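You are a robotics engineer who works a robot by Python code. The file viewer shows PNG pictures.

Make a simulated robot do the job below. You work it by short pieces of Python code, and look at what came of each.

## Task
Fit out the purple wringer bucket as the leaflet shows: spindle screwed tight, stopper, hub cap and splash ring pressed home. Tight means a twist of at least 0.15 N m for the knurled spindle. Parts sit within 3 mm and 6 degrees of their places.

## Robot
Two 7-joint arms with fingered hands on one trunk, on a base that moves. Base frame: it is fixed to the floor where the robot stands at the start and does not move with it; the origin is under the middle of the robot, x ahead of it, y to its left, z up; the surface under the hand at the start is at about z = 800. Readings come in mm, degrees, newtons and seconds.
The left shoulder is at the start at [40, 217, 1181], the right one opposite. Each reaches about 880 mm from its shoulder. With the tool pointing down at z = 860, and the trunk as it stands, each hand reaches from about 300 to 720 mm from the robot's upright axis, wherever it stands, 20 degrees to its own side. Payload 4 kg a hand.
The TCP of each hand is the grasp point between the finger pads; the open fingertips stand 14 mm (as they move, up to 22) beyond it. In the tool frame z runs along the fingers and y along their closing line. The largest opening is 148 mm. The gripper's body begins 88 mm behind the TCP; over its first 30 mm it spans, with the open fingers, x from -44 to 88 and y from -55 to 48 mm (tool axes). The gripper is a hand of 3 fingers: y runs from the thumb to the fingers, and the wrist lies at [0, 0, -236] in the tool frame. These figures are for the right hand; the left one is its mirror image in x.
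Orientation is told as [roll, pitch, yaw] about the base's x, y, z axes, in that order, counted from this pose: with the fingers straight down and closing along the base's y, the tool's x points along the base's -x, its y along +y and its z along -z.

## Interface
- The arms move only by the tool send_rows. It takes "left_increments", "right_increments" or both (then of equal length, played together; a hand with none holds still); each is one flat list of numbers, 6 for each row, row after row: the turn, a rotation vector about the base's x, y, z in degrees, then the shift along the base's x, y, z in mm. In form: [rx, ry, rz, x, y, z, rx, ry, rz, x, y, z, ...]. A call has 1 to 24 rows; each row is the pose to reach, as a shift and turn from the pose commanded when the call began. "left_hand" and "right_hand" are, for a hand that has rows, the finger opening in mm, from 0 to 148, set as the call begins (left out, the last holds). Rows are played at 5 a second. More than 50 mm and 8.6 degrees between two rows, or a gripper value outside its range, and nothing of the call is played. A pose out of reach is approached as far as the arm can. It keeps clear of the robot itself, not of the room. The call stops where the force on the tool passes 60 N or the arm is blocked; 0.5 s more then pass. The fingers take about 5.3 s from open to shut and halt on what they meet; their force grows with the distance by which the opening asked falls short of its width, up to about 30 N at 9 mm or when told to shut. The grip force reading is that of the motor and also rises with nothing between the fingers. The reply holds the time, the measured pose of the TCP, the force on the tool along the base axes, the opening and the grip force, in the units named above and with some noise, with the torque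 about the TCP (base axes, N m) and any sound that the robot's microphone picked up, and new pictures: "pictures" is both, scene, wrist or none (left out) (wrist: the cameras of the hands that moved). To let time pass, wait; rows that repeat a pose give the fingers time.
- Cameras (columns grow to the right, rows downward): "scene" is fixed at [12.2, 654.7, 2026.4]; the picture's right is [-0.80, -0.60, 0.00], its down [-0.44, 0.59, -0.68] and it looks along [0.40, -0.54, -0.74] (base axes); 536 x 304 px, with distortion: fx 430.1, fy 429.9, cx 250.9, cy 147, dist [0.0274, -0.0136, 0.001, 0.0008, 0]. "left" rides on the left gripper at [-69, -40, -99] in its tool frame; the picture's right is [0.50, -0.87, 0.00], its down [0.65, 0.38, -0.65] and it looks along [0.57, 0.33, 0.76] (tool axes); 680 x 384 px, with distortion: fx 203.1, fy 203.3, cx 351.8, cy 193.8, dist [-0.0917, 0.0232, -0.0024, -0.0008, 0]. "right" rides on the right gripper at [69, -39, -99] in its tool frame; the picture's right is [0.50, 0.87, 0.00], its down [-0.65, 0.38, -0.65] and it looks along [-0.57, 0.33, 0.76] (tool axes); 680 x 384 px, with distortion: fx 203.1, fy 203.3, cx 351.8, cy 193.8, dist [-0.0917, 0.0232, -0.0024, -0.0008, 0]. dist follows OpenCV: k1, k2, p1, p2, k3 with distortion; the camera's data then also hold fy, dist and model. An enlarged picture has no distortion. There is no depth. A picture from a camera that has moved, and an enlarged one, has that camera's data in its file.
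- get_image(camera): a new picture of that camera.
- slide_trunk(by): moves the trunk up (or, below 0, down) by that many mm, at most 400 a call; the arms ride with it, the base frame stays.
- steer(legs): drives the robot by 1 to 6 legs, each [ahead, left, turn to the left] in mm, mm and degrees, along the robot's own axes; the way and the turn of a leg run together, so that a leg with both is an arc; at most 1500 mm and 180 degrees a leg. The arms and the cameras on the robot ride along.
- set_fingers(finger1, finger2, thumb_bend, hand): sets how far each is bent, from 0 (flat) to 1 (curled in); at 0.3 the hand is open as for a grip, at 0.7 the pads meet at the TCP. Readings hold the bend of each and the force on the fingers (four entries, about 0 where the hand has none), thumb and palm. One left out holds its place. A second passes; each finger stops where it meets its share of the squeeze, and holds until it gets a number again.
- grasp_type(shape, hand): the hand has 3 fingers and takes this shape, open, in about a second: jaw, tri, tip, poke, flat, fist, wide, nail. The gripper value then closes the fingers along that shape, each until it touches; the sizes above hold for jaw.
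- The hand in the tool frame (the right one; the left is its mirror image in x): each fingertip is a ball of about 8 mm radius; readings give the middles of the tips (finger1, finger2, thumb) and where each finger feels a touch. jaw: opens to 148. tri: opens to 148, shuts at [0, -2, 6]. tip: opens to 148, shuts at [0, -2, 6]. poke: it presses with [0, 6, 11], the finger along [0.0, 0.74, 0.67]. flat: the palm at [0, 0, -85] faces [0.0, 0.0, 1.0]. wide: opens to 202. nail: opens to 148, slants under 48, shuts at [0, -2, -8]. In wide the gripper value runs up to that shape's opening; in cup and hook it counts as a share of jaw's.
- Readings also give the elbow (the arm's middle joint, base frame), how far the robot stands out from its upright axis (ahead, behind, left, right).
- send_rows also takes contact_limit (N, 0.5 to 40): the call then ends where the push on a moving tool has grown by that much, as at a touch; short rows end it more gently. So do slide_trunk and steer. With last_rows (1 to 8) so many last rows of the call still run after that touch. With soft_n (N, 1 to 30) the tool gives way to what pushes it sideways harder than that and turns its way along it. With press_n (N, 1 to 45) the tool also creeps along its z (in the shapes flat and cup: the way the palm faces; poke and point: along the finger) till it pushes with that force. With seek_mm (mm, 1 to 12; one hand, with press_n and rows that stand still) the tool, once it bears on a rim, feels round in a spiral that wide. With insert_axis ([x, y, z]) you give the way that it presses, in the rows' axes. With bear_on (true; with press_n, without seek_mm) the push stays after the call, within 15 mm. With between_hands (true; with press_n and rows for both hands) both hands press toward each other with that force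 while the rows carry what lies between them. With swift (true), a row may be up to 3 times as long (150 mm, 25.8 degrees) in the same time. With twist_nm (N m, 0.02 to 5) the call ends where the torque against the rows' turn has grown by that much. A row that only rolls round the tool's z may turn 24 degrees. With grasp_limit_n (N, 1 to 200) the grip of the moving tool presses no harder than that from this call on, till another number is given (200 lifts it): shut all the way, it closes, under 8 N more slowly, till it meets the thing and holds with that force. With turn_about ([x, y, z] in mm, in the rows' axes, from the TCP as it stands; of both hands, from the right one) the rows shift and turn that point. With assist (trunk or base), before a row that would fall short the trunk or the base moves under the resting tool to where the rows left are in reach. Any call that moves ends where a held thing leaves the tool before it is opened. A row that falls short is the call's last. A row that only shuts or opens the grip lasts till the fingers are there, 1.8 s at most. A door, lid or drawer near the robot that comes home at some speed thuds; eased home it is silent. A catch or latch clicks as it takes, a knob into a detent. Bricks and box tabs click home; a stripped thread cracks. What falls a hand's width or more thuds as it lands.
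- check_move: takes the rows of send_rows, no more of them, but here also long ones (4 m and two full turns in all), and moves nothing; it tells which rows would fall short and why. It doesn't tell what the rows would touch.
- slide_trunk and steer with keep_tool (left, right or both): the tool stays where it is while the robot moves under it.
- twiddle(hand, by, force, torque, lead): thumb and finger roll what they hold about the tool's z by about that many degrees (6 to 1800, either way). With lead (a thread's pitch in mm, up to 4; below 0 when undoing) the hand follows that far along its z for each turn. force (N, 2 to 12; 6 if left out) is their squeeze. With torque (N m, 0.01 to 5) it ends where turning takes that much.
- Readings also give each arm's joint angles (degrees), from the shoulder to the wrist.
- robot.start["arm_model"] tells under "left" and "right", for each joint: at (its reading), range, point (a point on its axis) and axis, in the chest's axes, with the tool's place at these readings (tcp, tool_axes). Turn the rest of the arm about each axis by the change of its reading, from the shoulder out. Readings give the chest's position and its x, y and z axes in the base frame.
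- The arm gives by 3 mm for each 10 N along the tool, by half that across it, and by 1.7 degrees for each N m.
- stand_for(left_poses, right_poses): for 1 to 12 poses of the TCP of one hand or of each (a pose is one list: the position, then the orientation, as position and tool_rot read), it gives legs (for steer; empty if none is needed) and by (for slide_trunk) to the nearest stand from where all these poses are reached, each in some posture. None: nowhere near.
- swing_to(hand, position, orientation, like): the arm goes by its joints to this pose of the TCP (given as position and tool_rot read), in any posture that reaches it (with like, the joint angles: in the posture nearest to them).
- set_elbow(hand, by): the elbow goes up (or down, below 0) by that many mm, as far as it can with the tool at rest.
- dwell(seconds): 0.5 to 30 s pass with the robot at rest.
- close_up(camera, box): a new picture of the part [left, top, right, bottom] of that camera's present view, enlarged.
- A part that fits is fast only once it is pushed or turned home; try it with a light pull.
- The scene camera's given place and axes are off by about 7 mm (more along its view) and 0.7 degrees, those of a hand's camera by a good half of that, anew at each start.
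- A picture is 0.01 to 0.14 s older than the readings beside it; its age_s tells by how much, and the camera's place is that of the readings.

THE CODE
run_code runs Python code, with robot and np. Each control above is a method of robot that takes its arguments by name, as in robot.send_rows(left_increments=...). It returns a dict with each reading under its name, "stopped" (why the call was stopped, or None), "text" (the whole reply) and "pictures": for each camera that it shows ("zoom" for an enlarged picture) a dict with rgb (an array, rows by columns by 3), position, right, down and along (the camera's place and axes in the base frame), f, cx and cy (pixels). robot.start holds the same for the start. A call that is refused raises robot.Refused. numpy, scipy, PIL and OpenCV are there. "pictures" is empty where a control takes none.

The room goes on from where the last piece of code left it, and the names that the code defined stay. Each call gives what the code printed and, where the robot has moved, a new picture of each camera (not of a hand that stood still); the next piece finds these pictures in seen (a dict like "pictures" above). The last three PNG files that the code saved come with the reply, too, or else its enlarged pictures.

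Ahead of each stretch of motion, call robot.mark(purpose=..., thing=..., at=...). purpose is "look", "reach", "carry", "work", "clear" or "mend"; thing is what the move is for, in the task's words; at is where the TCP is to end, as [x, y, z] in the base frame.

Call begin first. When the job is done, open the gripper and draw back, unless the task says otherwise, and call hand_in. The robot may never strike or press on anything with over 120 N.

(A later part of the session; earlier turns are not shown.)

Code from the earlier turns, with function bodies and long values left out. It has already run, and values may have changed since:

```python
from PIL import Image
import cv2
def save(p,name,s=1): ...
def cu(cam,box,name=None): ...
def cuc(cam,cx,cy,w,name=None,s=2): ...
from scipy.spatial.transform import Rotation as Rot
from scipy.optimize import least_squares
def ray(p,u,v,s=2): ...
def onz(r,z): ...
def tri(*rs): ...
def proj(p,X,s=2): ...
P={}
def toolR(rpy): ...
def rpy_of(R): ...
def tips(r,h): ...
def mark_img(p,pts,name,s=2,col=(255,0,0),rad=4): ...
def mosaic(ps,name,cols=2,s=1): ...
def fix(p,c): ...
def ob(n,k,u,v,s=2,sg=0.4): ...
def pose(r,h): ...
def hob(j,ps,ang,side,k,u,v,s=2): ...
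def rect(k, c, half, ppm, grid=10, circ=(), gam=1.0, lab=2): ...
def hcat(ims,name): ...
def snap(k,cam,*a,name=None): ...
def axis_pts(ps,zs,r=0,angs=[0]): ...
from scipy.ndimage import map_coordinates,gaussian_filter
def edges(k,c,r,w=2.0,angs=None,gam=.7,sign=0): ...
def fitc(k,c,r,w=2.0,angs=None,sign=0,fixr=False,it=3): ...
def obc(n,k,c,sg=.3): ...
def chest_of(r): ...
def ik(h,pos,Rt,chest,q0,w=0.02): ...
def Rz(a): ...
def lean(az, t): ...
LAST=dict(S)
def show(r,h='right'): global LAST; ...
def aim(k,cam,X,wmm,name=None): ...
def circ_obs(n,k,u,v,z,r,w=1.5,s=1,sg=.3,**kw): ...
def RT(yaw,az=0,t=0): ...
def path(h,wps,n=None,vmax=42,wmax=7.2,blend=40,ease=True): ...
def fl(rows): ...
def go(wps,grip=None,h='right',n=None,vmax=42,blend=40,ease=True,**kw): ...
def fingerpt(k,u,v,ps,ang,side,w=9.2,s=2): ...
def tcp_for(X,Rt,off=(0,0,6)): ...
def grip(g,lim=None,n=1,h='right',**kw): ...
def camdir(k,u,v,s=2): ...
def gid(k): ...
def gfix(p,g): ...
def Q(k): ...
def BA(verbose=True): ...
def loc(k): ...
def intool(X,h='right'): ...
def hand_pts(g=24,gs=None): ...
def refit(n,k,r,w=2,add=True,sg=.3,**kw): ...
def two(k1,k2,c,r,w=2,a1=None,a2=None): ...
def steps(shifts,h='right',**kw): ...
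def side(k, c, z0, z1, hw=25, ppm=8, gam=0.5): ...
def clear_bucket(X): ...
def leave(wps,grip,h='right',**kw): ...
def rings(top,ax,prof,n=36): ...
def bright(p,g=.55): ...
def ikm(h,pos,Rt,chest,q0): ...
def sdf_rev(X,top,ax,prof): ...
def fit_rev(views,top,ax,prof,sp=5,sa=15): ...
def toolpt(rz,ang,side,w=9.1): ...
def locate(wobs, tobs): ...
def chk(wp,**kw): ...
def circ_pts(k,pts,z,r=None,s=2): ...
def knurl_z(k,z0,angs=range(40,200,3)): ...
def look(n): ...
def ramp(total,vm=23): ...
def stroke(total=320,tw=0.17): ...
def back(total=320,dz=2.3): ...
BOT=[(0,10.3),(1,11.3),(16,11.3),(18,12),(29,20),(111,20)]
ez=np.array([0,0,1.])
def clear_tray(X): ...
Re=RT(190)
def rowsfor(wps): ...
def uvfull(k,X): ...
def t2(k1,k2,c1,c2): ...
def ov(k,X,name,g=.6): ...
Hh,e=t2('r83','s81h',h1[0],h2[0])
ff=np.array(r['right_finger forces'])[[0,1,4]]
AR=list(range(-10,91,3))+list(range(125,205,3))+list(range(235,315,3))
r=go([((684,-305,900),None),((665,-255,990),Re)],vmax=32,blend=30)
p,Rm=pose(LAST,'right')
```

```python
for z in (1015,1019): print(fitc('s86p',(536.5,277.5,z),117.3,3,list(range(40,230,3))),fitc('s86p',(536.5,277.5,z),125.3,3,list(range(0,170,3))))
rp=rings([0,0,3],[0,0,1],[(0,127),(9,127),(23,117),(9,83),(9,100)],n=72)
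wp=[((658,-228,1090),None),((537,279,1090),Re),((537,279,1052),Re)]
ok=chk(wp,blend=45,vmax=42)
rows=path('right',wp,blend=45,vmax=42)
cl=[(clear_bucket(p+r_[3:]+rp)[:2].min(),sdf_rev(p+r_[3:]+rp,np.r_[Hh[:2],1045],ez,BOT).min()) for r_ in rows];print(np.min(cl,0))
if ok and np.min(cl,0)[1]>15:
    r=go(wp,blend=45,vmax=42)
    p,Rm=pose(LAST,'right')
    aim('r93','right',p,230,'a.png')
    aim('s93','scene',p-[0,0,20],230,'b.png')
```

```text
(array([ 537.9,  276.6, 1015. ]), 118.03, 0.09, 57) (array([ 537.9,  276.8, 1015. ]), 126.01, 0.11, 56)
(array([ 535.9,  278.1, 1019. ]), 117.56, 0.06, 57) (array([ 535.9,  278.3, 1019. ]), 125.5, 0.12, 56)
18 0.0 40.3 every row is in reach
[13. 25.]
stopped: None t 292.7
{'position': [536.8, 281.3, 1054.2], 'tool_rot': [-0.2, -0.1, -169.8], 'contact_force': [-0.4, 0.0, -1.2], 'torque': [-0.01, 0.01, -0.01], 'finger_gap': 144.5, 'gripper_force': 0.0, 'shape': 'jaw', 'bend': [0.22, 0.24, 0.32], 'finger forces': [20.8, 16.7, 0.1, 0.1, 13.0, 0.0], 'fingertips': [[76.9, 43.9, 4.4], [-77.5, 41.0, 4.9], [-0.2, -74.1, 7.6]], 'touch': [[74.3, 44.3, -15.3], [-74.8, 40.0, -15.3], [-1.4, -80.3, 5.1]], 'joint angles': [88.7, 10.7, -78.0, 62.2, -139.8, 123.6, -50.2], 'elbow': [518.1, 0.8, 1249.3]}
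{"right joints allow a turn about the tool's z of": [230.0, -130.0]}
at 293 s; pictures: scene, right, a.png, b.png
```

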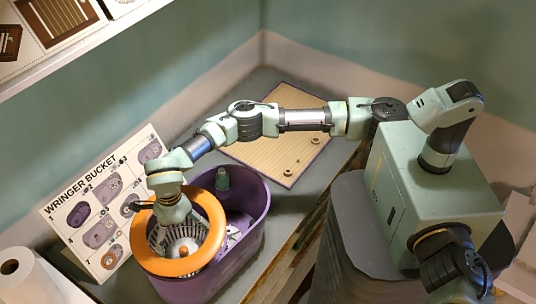

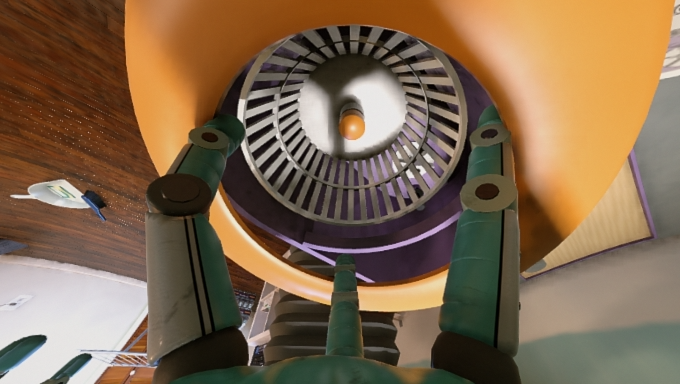

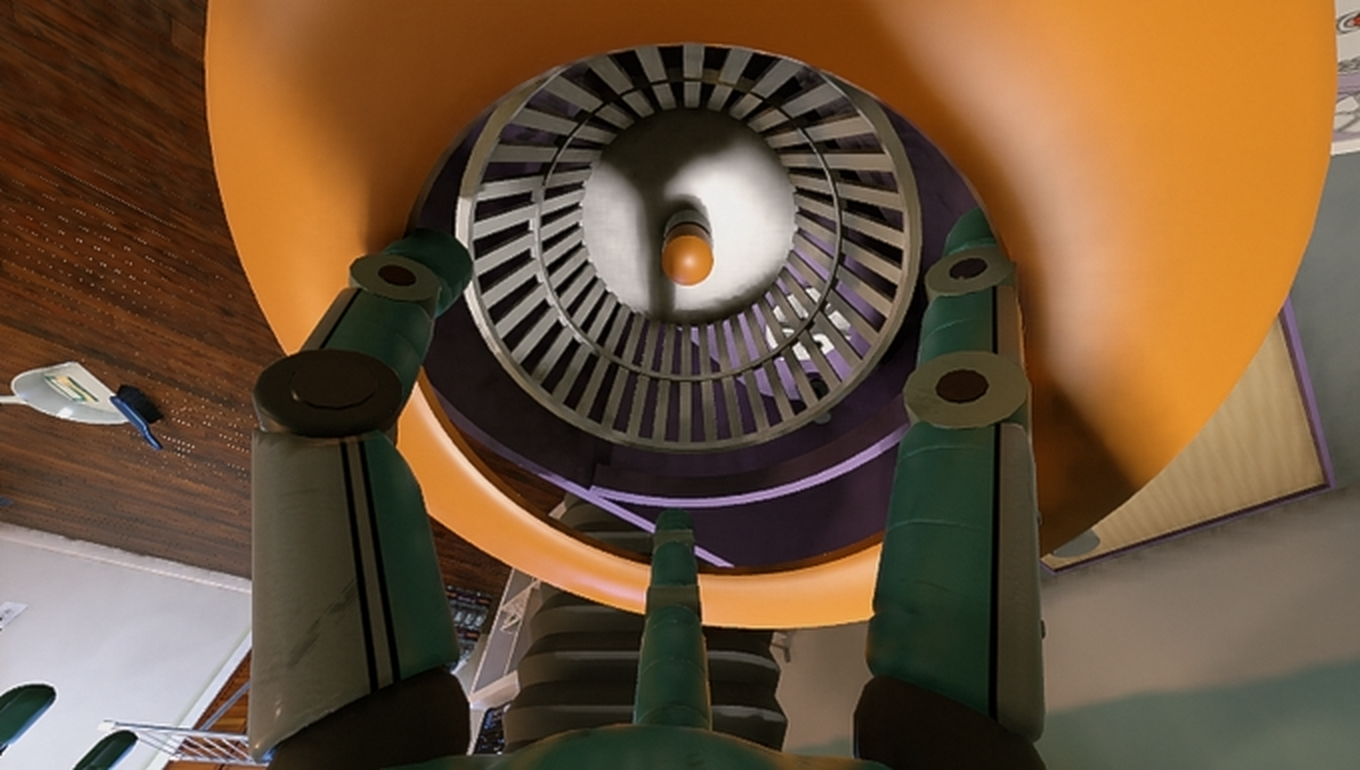

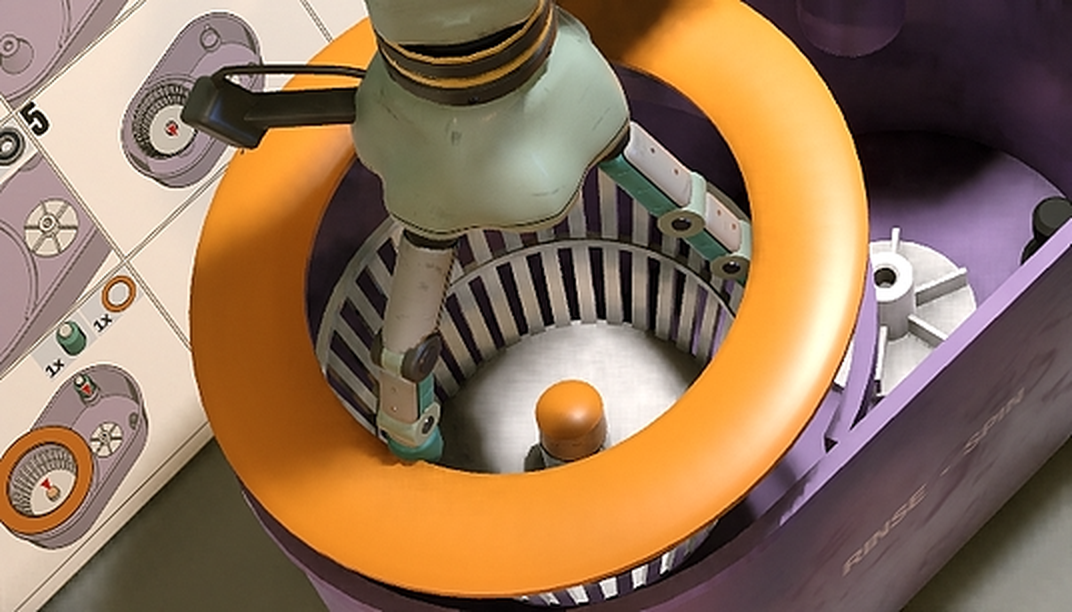

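```python
def omask(k):
    h=cv2.cvtColor(cv2.GaussianBlur(P[k]['rgb'],(3,3),0),cv2.COLOR_RGB2HSV).astype(int)
    m=((h[...,0]>=7)&(h[...,0]<=22)&(h[...,1]>135)&(h[...,2]>45)).astype(np.uint8)
    return cv2.morphologyEx(m,cv2.MORPH_OPEN,np.ones((3,3),np.uint8))
def orays(k):
    m=omask(k);cs,_=cv2.findContours(m,cv2.RETR_LIST,cv2.CHAIN_APPROX_NONE)
    uv=np.vstack([c[:,0] for c in cs if len(c)>150])[::2].astype(float)
    uv=uv[(uv[:,0]>2)&(uv[:,1]>2)&(uv[:,0]<m.shape[1]-3)&(uv[:,1]<m.shape[0]-3)]
    q=Q(k);return q['position'],np.array([ray(q,u,v,1)[1] for u,v in uv])
RI,RO,TH=83.2,126.2,4.
def ringfit(keys,c,n=(0,0,1)):
    Rs=[orays(k) for k in keys]
    def res(x):
        c=x[:3];n=np.r_[x[3:5],1];n=n/np.linalg.norm(n);out=[]
        for o,D in Rs:
            rr=[]
            for t in (0,TH):
                cc=c-t*n;X=o+D*(((cc-o)@n)/(D@n))[:,None];rr.append(np.linalg.norm(X-cc,axis=1))
            a=np.maximum(*rr)-RI;b=np.minimum(*rr)-RO;out.append(np.where(abs(a)<abs(b),a,b))
        return np.concatenate(out)
    x=np.r_[c,np.array(n[:2])/n[2]]
    for fs in (6,2,.6): x=least_squares(res,x,loss='cauchy',f_scale=fs,x_scale=[1,1,1,.01,.01]).x
    n=np.r_[x[3:5],1];n/=np.linalg.norm(n);e=abs(res(x))
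    print(keys,'top centre',x[:3],'tilt',round(np.degrees(np.arccos(n[2])),2),'low side az',round(np.degrees(np.arctan2(n[1],n[0]))),'inl',round((e<1).mean(),2),round(np.median(e[e<1]),2))
    return x[:3],n
ringfit(['r88','s88'],(688,-313,822));ringfit(['r88'],(688,-313,822));ringfit(['s86'],(688,-313,822))
ringfit(['r90','s90'],(688,-313,852));ringfit(['r92','s92'],(665,-256,988))
c_,n_=ringfit(['r93','s93'],(537,277,1066),(0,.16,1));ringfit(['r93'],c_,n_);ringfit(['s93'],c_,n_)
aim('r93z','right',(537,277,952),60);aim('s93z','scene',(537,277,952),80)
cp=two('r93z','s93z',(536.8,277.3,952),13.5,2.5)
for z in (1003,1006): print(fitc('r93',(537,277,z),89.7,2,list(range(120,320,3)),sign=-1),fitc('s86p',(537,277,z),89.7,2,list(range(200,400,3)),sign=-1))
for z in (1015,1018): print(fitc('r93',(537,277,z),117.8,3,list(range(205,265,1)),sign=1,fixr=True))
```

```text
['r88', 's88'] top centre [ 686.6 -312.6  822.8] tilt 0.83 low side az 142 inl 0.34 0.33
['r88'] top centre [ 687.2 -312.6  822.9] tilt 0.67 low side az 136 inl 0.28 0.3
['s86'] top centre [ 681.3 -305.   832.2] tilt 0.23 low side az -78 inl 0.46 0.23
['r90', 's90'] top centre [ 687.6 -314.9  853.7] tilt 1.63 low side az 93 inl 0.25 0.31
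['r92', 's92'] top centre [ 668.  -255.5  990.4] tilt 0.95 low side az 136 inl 0.26 0.4
['r93', 's93'] top centre [ 536.   280.7 1071.1] tilt 9.27 low side az 98 inl 0.32 0.37
['r93'] top centre [ 545.3  275.9 1075.6] tilt 7.96 low side az 58 inl 0.18 0.44
['s93'] top centre [ 533.8  281.9 1075.3] tilt 10.22 low side az 93 inl 0.51 0.33
[536.7 277.  951.8] [0.5 0.5] (13.51, 0.03, 90) (13.43, 0.03, 89) tool [ -0.6   4.6 102.4]
(array([ 536.3,  276.4, 1003. ]), 88.35, 0.27, 28) (array([ 538.3,  276.6, 1003. ]), 91.09, 0.08, 66)
(array([ 537.9,  277.5, 1006. ]), 90.68, 0.13, 50) (array([ 536.8,  277.7, 1006. ]), 90.83, 0.08, 66)
(array([ 535.6,  275. , 1015. ]), 117.8, 0.22, 45)
(array([ 538.3,  278.5, 1018. ]), 117.8, 0.13, 47)
at 293 s; pictures: 754_zoom.png, 756_zoom.png
```

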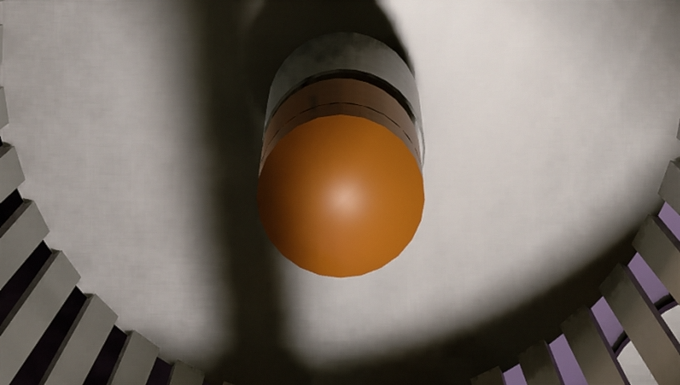

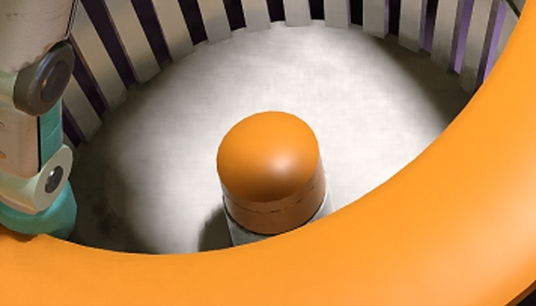

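```python
def oimg(k):
    a=P[k]['rgb'].astype(float)/255
    return gaussian_filter(np.stack([a[...,0]**.6,a[...,1]**.6,a[...,2]**.6],-1),(.7,.7,0))
def redge(k,c,n,w,ri,ro):
    q=Q(k);img=oimg(k);e1=np.cross([0,1,0],n);e1/=np.linalg.norm(e1);e2=np.cross(n,e1);out=[]
    for r0,sg in ((ri,1),(ro,-1)):
        for a in np.radians(np.arange(0,360,2)):
            u=np.cos(a)*e1+np.sin(a)*e2
            vis=(q['position']-(c+r0*u))@u*(-sg)>0
            X=c-(TH if vis else 0)*n+np.outer(np.linspace(r0-w,r0+w,41),u)
            if ((X-q['position'])@q['along']).min()<10: continue
            uv=proj(q,X,1)
            if uv.min()<1 or uv[:,0].max()>img.shape[1]-2 or uv[:,1].max()>img.shape[0]-2: continue
            v=np.stack([map_coordinates(img[...,i],[uv[:,1],uv[:,0]],order=1) for i in range(3)],1)
            o=v[:,0]-v[:,2];pxl=np.linalg.norm(uv[1]-uv[0])
            g=sg*gaussian_filter(np.gradient(o),max(.7,.6/pxl),mode='nearest')/pxl;i=np.argmax(g)
            if 1<i<39 and g[i]>.015:
                d=X[i]-q['position'];out.append(np.r_[q['position'],d/np.linalg.norm(d),TH if vis else 0,sg])
    return np.array(out)
def ring2(keys,c,n=(0,0,1),free=False,ws=(6,4,2.5,2)):
    c=np.array(c,float);n=np.array(n,float);n/=np.linalg.norm(n);ri,ro=RI,RO
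    for w in ws:
        E=np.vstack([redge(k,c,n,w,ri,ro) for k in keys])
        def res(x):
            n=np.r_[x[3:5],1];n=n/np.linalg.norm(n);cc=x[:3]-E[:,6:7]*n
            X=E[:,:3]+E[:,3:6]*(((cc-E[:,:3])@n)/(E[:,3:6]@n))[:,None]
            return np.r_[np.linalg.norm(X-cc,axis=1)-np.where(E[:,7]>0,x[5] if free else RI,x[6] if free else RO),(x[5]-RI)*.01,(x[6]-RO)*.01]
        so=least_squares(res,np.r_[c,n[:2]/n[2],ri,ro],loss='cauchy',f_scale=w/5,x_scale=[1,1,1,.01,.01,1,1]);x=so.x
        c=x[:3];n=np.r_[x[3:5],1];n/=np.linalg.norm(n);ri,ro=x[5:]
    print(keys,'top centre',c,'tilt',round(np.degrees(np.arccos(n[2])),2),'low az',round(np.degrees(np.arctan2(n[1],n[0]))),'r',round(ri,2),round(ro,2),len(E),round(np.median(abs(so.fun)),2))
    return c,n
for fr in (True,False):
    ring2(['r88','s88'],(688,-313,822),free=fr);ring2(['r86','s86'],(688,-313,822),free=fr)
    ring2(['r92','s92'],(668,-256,990),free=fr)
    c_,n_=ring2(['r93','s93'],(536,279,1068),(-.02,.16,1),free=fr)
ring2(['r93'],c_,n_);ring2(['r88'],(688,-313,822))
X=rings(c_,n_,[(0,RI),(0,RO)],n=72)
ov('r93',X,'a.png',1);ov('s93',X,'b.png',1)
```

```text
['r88', 's88'] top centre [ 686.9 -313.4  822.6] tilt 0.28 low az 127 r 84.24 126.31 389 0.19
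['r86', 's86'] top centre [ 686.9 -313.4  822.5] tilt 0.33 low az 110 r 84.12 126.54 549 0.24
['r92', 's92'] top centre [ 668.  -256.2  990.3] tilt 0.57 low az 176 r 83.84 127.03 467 0.36
['r93', 's93'] top centre [ 537.1  279.3 1069. ] tilt 9.43 low az 98 r 84.13 127.03 444 0.28
['r88', 's88'] top centre [ 687.  -312.5  822.3] tilt 0.61 low az 150 r 83.2 126.2 428 0.43
['r86', 's86'] top centre [ 686.9 -312.6  823.1] tilt 0.79 low az 122 r 83.2 126.2 530 0.44
['r92', 's92'] top centre [ 668.  -255.6  990.5] tilt 1.11 low az 154 r 83.2 126.2 448 0.46
['r93', 's93'] top centre [ 536.3  279.9 1069.6] tilt 9.59 low az 101 r 83.2 126.2 444 0.4
['r93'] top centre [ 538.4  280.  1069.8] tilt 9.68 low az 93 r 83.2 126.2 177 0.34
['r88'] top centre [ 688.4 -312.4  822.2] tilt 0.61 low az 61 r 83.2 126.2 212 0.28
at 293 s; pictures: a.png, b.png
```

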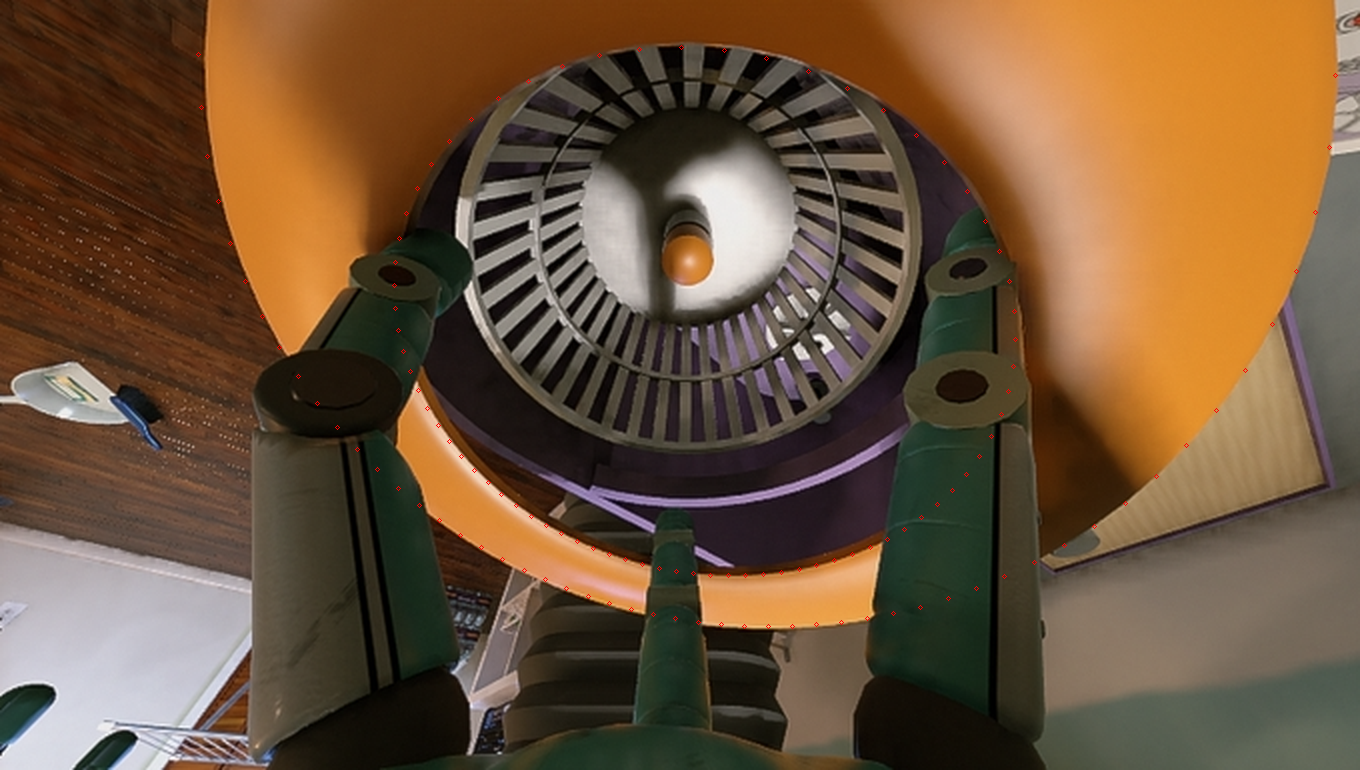

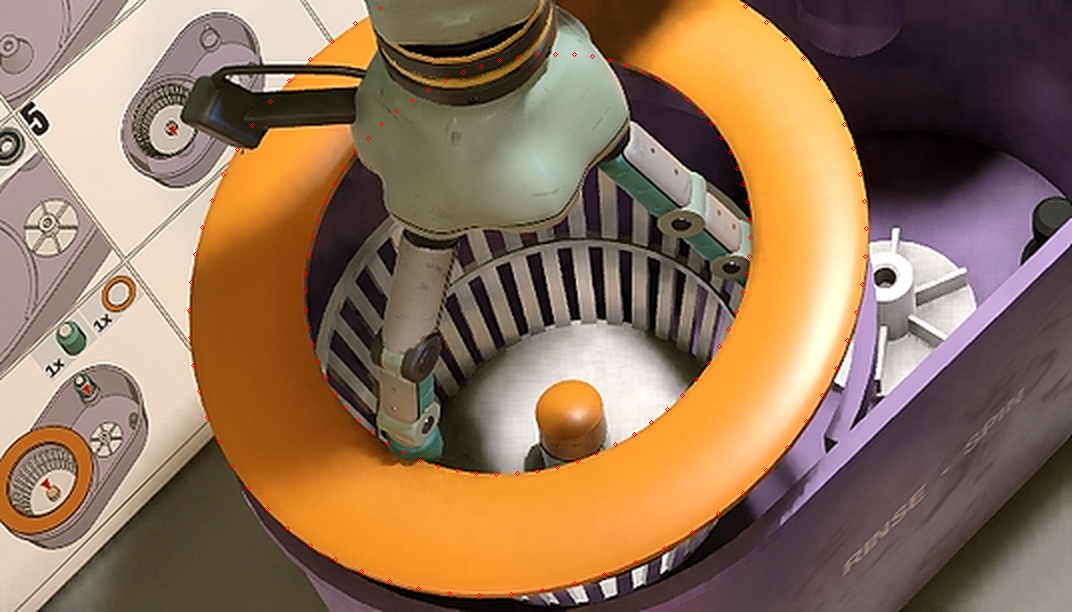

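```python
RI,RO=84.1,126.7
c_,n_=ring2(['r93','s93'],c_,n_)
RIM=np.array([536.9,277.3,1017.])
p,Rm=pose(LAST,'right')
az=np.arctan2(n_[1],n_[0]);ul=np.array([np.cos(az),np.sin(az),0]);axl=np.cross([0,0,1],ul)
t0=np.degrees(np.arccos(n_[2]));t1=6.5
dR=Rot.from_rotvec(axl*(t1-t0),degrees=True).as_matrix();n1=dR@n_;print(n1)
c1=RIM+[0,0,126*np.sin(np.radians(t1))]+TH*n1
p1=c1+dR@(p-c_);print(c1,p1)
rv=axl*(t1-t0);d=p1-p
rows=[np.r_[rv*s,d[:2]*s,z] for s,z in ((.3,-3),(.7,-8),(1,-13),(1,-17))]+[np.r_[rv,d[:2],z] for z in np.linspace(-20,d[2],7)]
r=steps(rows,contact_limit=4)
p,Rm=pose(LAST,'right')
aim('r94','right',p,230,'a.png')
aim('s94','scene',RIM,250,'b.png')
c_,n_=ring2(['r94','s94'],c1,n1)
```

```text
['r93', 's93'] top centre [ 536.9  279.5 1069.2] tilt 9.43 low az 99 r 84.1 126.7 457 0.29
[-0.   0.1  1. ]
[ 536.8  277.7 1035.2] [ 536.6  280.3 1020.4]
stopped: None t 296.6
{'position': [537.1, 277.6, 1019.6], 'tool_rot': [-3.5, -0.4, -169.9], 'contact_force': [-0.7, 0.5, 0.5], 'torque': [0.33, 0.04, -0.04], 'finger_gap': 143.6, 'gripper_force': 0.2, 'shape': 'jaw', 'bend': [0.29, 0.3, 0.32], 'finger forces': [14.8, 20.0, 0.1, 0.0, 22.7, 0.1], 'fingertips': [[72.3, 39.6, 6.0], [-70.6, 39.0, 6.0], [0.5, -73.6, 6.7]], 'touch': [[73.9, 42.9, -16.0], [-73.9, 40.9, -16.1], [-1.0, -81.5, 5.2]], 'joint angles': [82.6, 13.6, -73.8, 67.5, -142.3, 119.4, -46.6], 'elbow': [527.1, -15.7, 1212.1]}
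{"right joints allow a turn about the tool's z of": [230.0, -130.0]}
['r94', 's94'] top centre [ 538.4  275.2 1033.4] tilt 5.98 low az 95 r 84.1 126.7 476 0.49
at 297 s; pictures: scene, right, a.png, b.png
```

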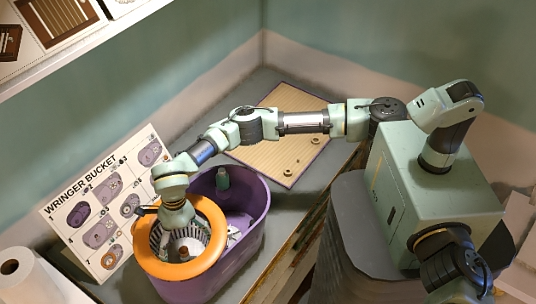

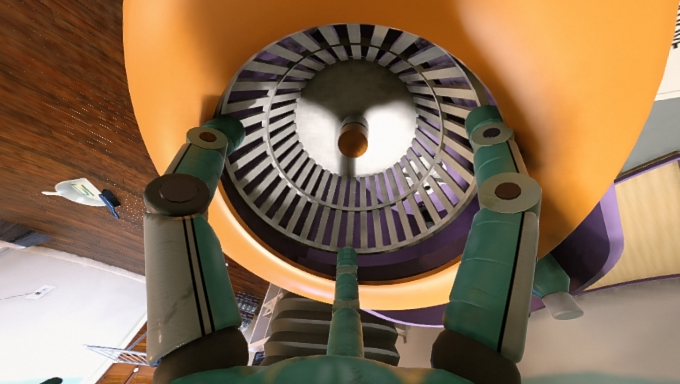

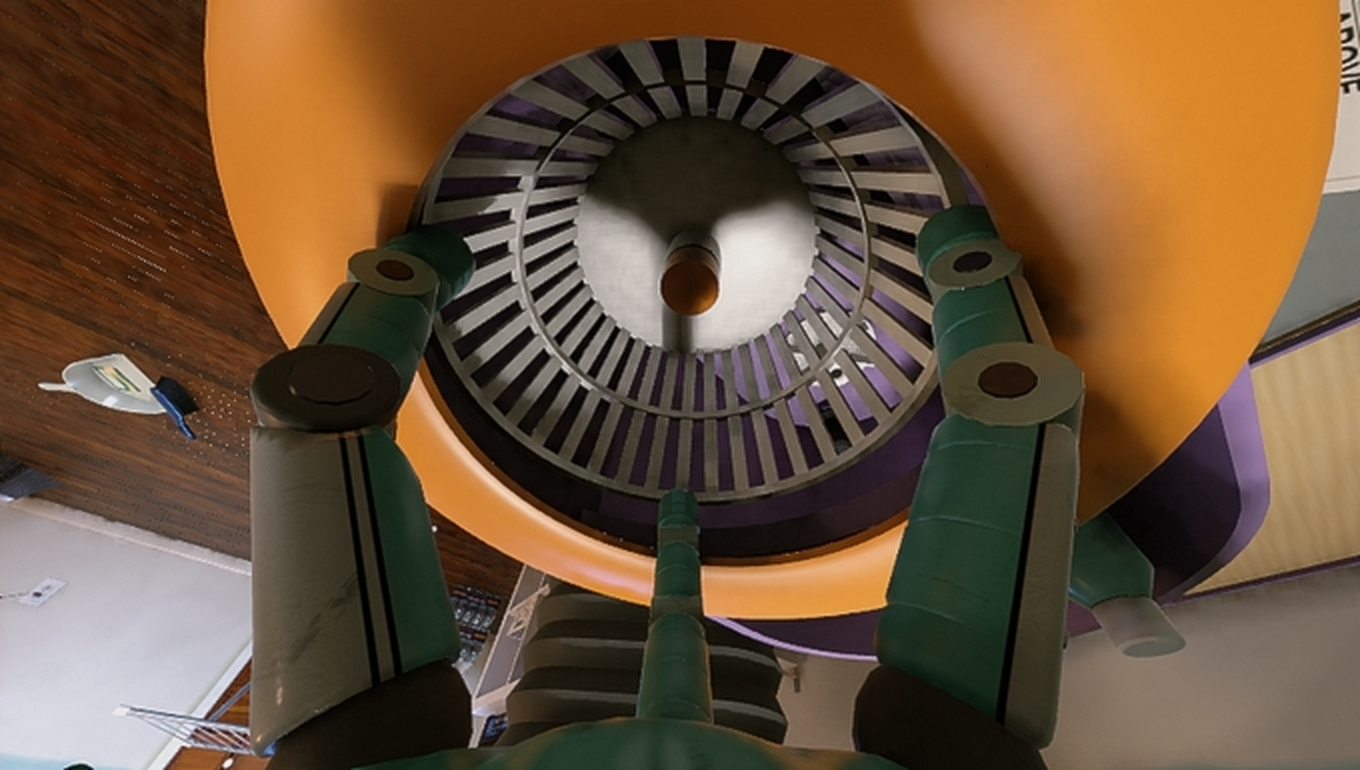

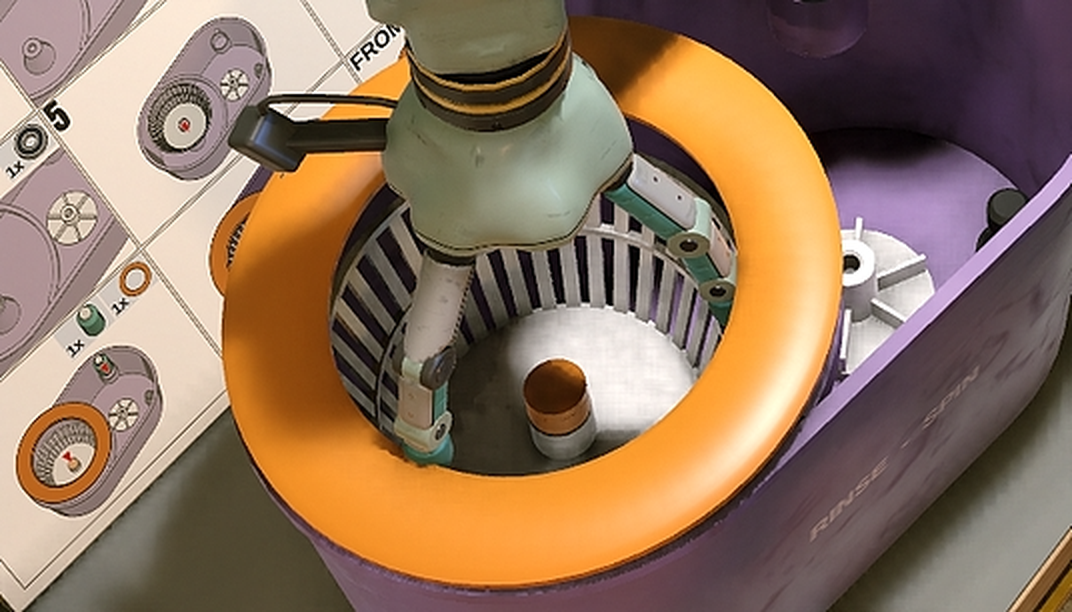

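```python
aim('r94z','right',(537,277,952),60,'c.png');aim('s94z','scene',(537,277,952),80,'c.png')
cp=two('r94z','s94z',cp,13.5,2.5)
ring2(['r94'],c_,n_);print(fitc('r94z',(cp[0],cp[1],952),13.5,2.5))
cb_=c_-TH*n_;off=cp[:2]-cb_[:2];print('off',off)
aim('s94e','scene',RIM+120*np.array([np.cos(np.radians(165)),np.sin(np.radians(165)),0]),90,'b.png')
aim('r94e','right',RIM+117*np.array([np.cos(np.radians(230)),np.sin(np.radians(230)),0]),110)
q=dict(P['r94e']);Image.fromarray(((q['rgb']/255.)**.5*255).astype(np.uint8)).resize((1360,768),Image.LANCZOS).save('a.png')
```

```text
[536.9 276.8 951.4] [0.3 0.3] (13.49, 0.03, 90) (13.43, 0.03, 90) tool [ 0.1  4.9 68. ]
['r94'] top centre [ 539.1  275.1 1033.4] tilt 5.98 low az 90 r 84.1 126.7 193 0.36
(array([537.1, 276.7, 952. ]), 13.44, 0.04, 90)
off [-1.6  2.1]
at 297 s; pictures: c.png, b.png, a.png
```

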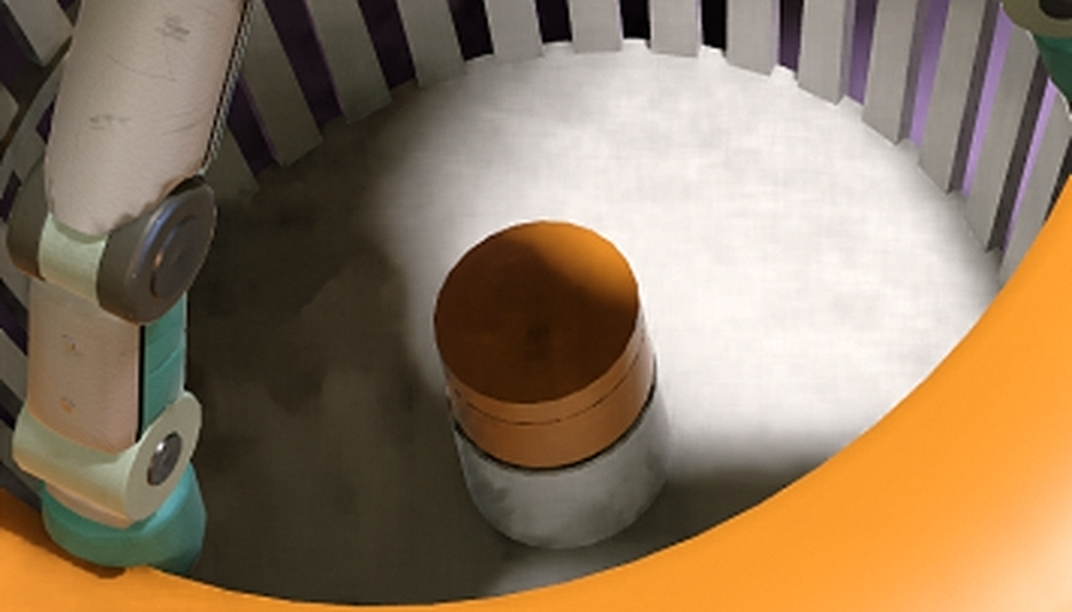

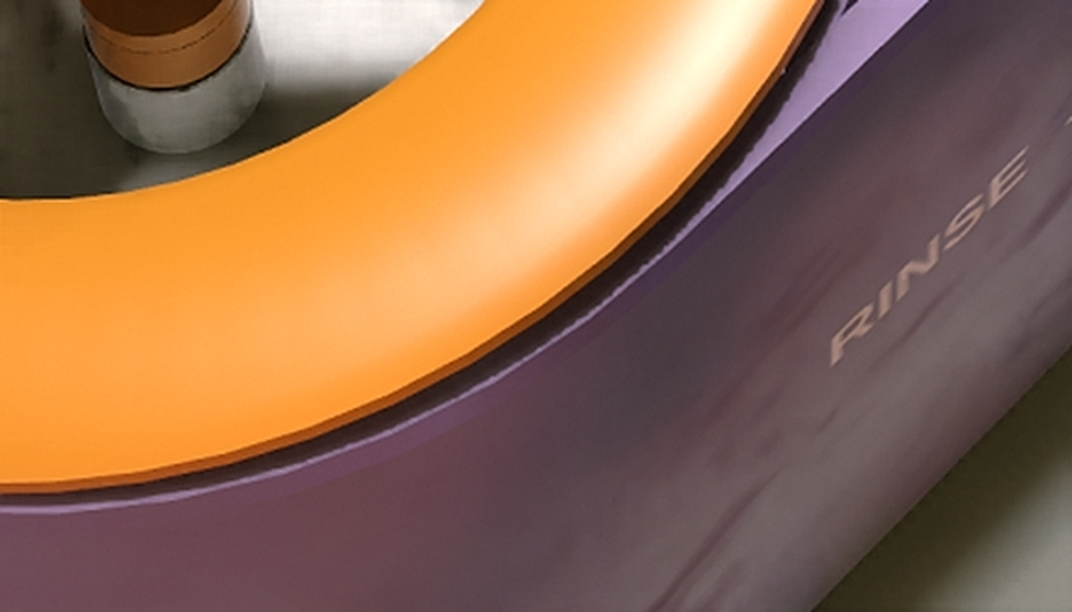

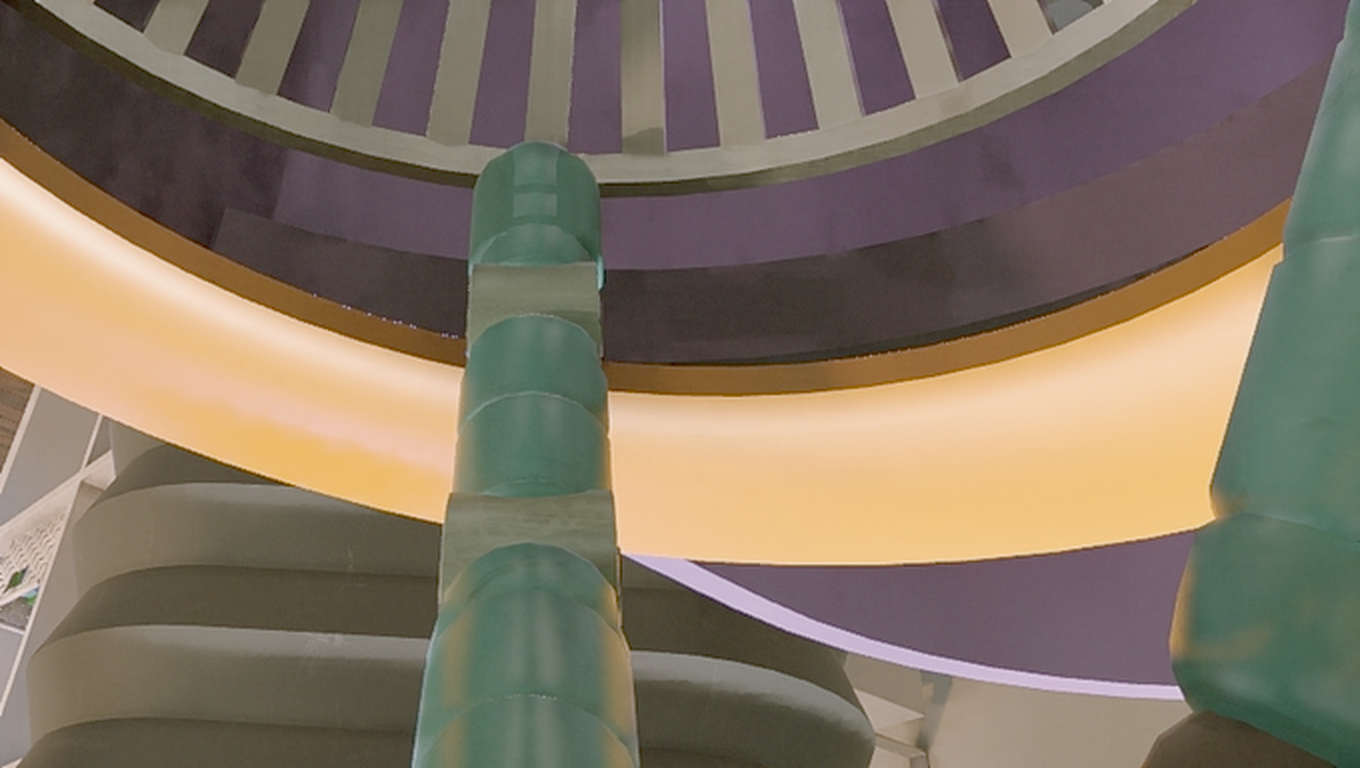

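```python
p,Rm=pose(LAST,'right')
az=np.arctan2(n_[1],n_[0]);ul=np.array([np.cos(az),np.sin(az),0]);axl=np.cross([0,0,1],ul)
t0=np.degrees(np.arccos(n_[2]));zlow=cb_[2]-124*np.sin(np.radians(t0));print(zlow)
rows=[]
for s,so_ in ((.03,.4),(.1,.8),(.2,1),(.32,1),(.44,1),(.56,1),(.68,1),(.8,1),(.9,1),(.97,1)):
    t=t0*(1-s);rv=axl*(t-t0);dR=Rot.from_rotvec(rv,degrees=True).as_matrix()
    cbt=np.r_[cb_[:2]+off*so_,zlow+.5*so_+124*np.sin(np.radians(t))]
    rows.append(np.r_[rv,cbt+dR@(p-cb_)-p])
print(np.array(rows))
robot.mark(purpose='carry',thing='splash ring',at=[float(x) for x in p+rows[-1][3:]])
r=steps(rows,right_hand=141,contact_limit=6)
p,Rm=pose(LAST,'right')
aim('r95','right',p,230,'a.png')
aim('s95','scene',RIM,250,'b.png')
c_,n_=ring2(['r95','s95'],(537,277,p[2]+14),(0,0.02,1))
```

```text
1016.4713499949329
[[  0.2   0.   -0.   -0.6   0.9  -0.2]
 [  0.6   0.   -0.   -1.3   1.8  -0.9]
 [  1.2   0.1  -0.   -1.6   2.3  -2. ]
 [  1.9   0.2  -0.   -1.6   2.4  -3.5]
 [  2.6   0.2  -0.   -1.6   2.5  -5. ]
 [  3.3   0.3  -0.   -1.6   2.6  -6.5]
 [  4.1   0.3  -0.   -1.6   2.8  -8. ]
 [  4.8   0.4  -0.   -1.6   2.9  -9.5]
 [  5.4   0.4  -0.   -1.6   3.  -10.8]
 [  5.8   0.5  -0.   -1.6   3.  -11.7]]
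stopped: stopped in row 4 (right hand): the held thing left the tool; the commanded pose is now the measured one t 297.5
{'position': [535.7, 278.8, 1016.8], 'tool_rot': [-3.9, -0.2, -169.9], 'contact_force': [0.5, -1.0, -1.3], 'torque': [-0.08, 0.0, 0.03], 'finger_gap': 133.4, 'gripper_force': 0.1, 'shape': 'jaw', 'bend': [0.33, 0.33, 0.34], 'finger forces': [0.0, 0.7, 0.0, 0.0, 1.8, 0.0], 'fingertips': [[65.5, 37.0, 7.3], [-66.1, 38.2, 7.0], [0.0, -75.3, 7.4]], 'touch': [None, [-72.1, 41.8, -6.1], [-5.3, -83.6, 5.1]], 'joint angles': [82.2, 13.5, -73.6, 68.1, -142.6, 118.9, -45.8], 'elbow': [526.1, -21.6, 1214.3]}
{"right joints allow a turn about the tool's z of": [230.0, -130.0], 'stopped in row 4 (right hand)': 'the held thing left the tool; the commanded pose is now the measured one'}
['r95', 's95'] top centre [ 534.1  279.3 1029.9] tilt 1.08 low az 98 r 84.1 126.7 320 0.31
at 298 s; pictures: scene, right, a.png, b.png
```

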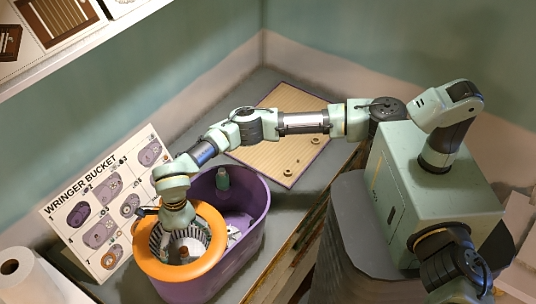

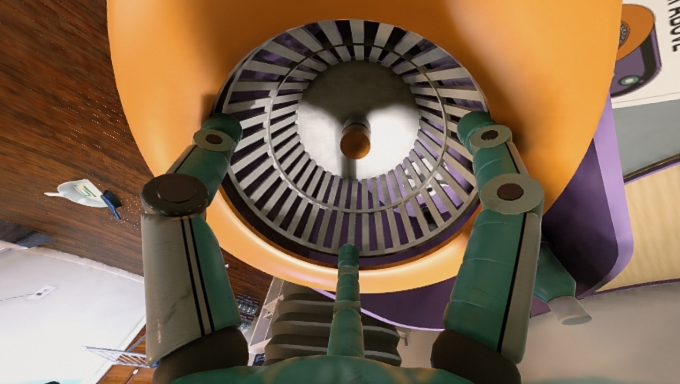

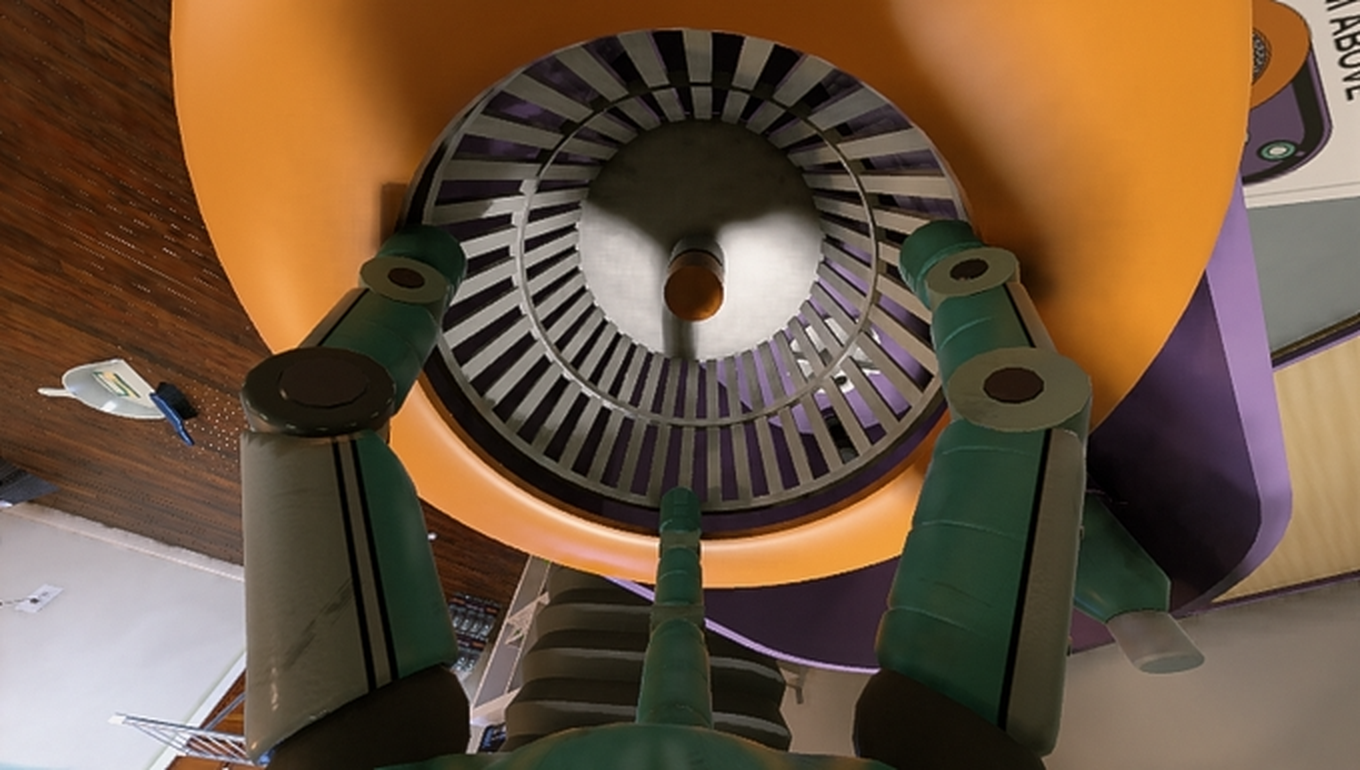

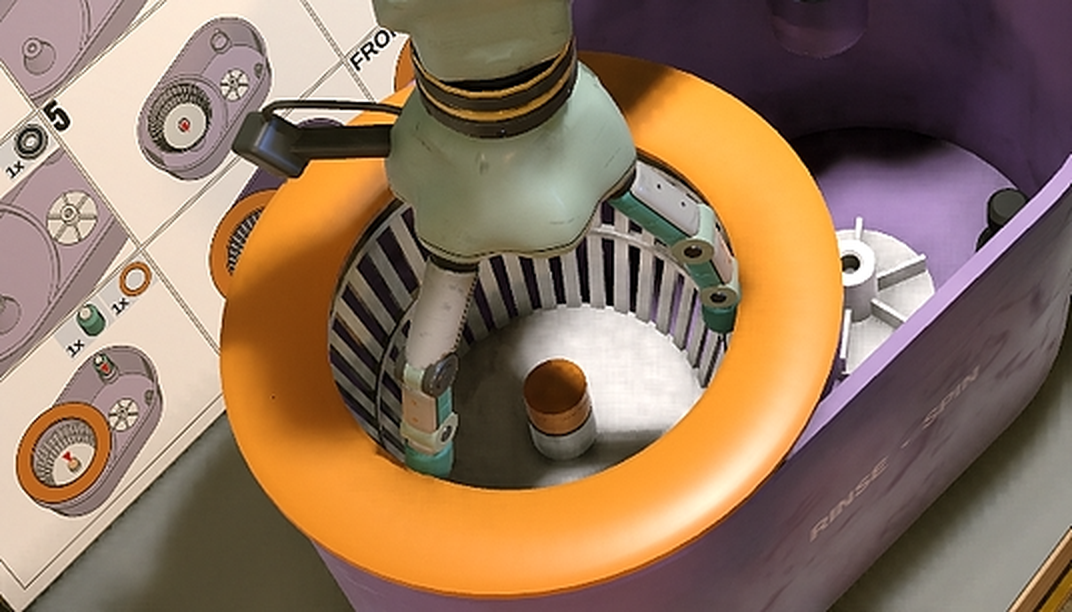

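```python
print([l for l in r['text'].split('\n') if 'heard' in l])
c_,n_=ring2(['r95','s95'],(537,277,1022),(0,0.0,1))
ring2(['r95'],c_,n_)
aim('r95z','right',(537,277,952),60,'c.png');aim('s95z','scene',(537,277,952),80,'c.png')
cp=two('r95z','s95z',cp,13.5,2.5)
aim('s95e','scene',RIM+120*np.array([np.cos(np.radians(190)),np.sin(np.radians(190)),0]),90,'b.png')
aim('r95e','right',RIM+127*np.array([np.cos(np.radians(-25)),np.sin(np.radians(-25)),0]),80,'a.png')
```

```text
[]
['r95', 's95'] top centre [ 536.8  278.  1023.1] tilt 0.22 low az 169 r 84.1 126.7 458 0.28
['r95'] top centre [ 537.3  278.5 1023.4] tilt 0.87 low az 51 r 84.1 126.7 204 0.32
[536.7 276.7 951.7] [0.5 0.5] (13.54, 0.03, 90) (13.42, 0.03, 90) tool [ 0.9  6.6 64.8]
at 298 s; pictures: c.png, b.png, a.png
```

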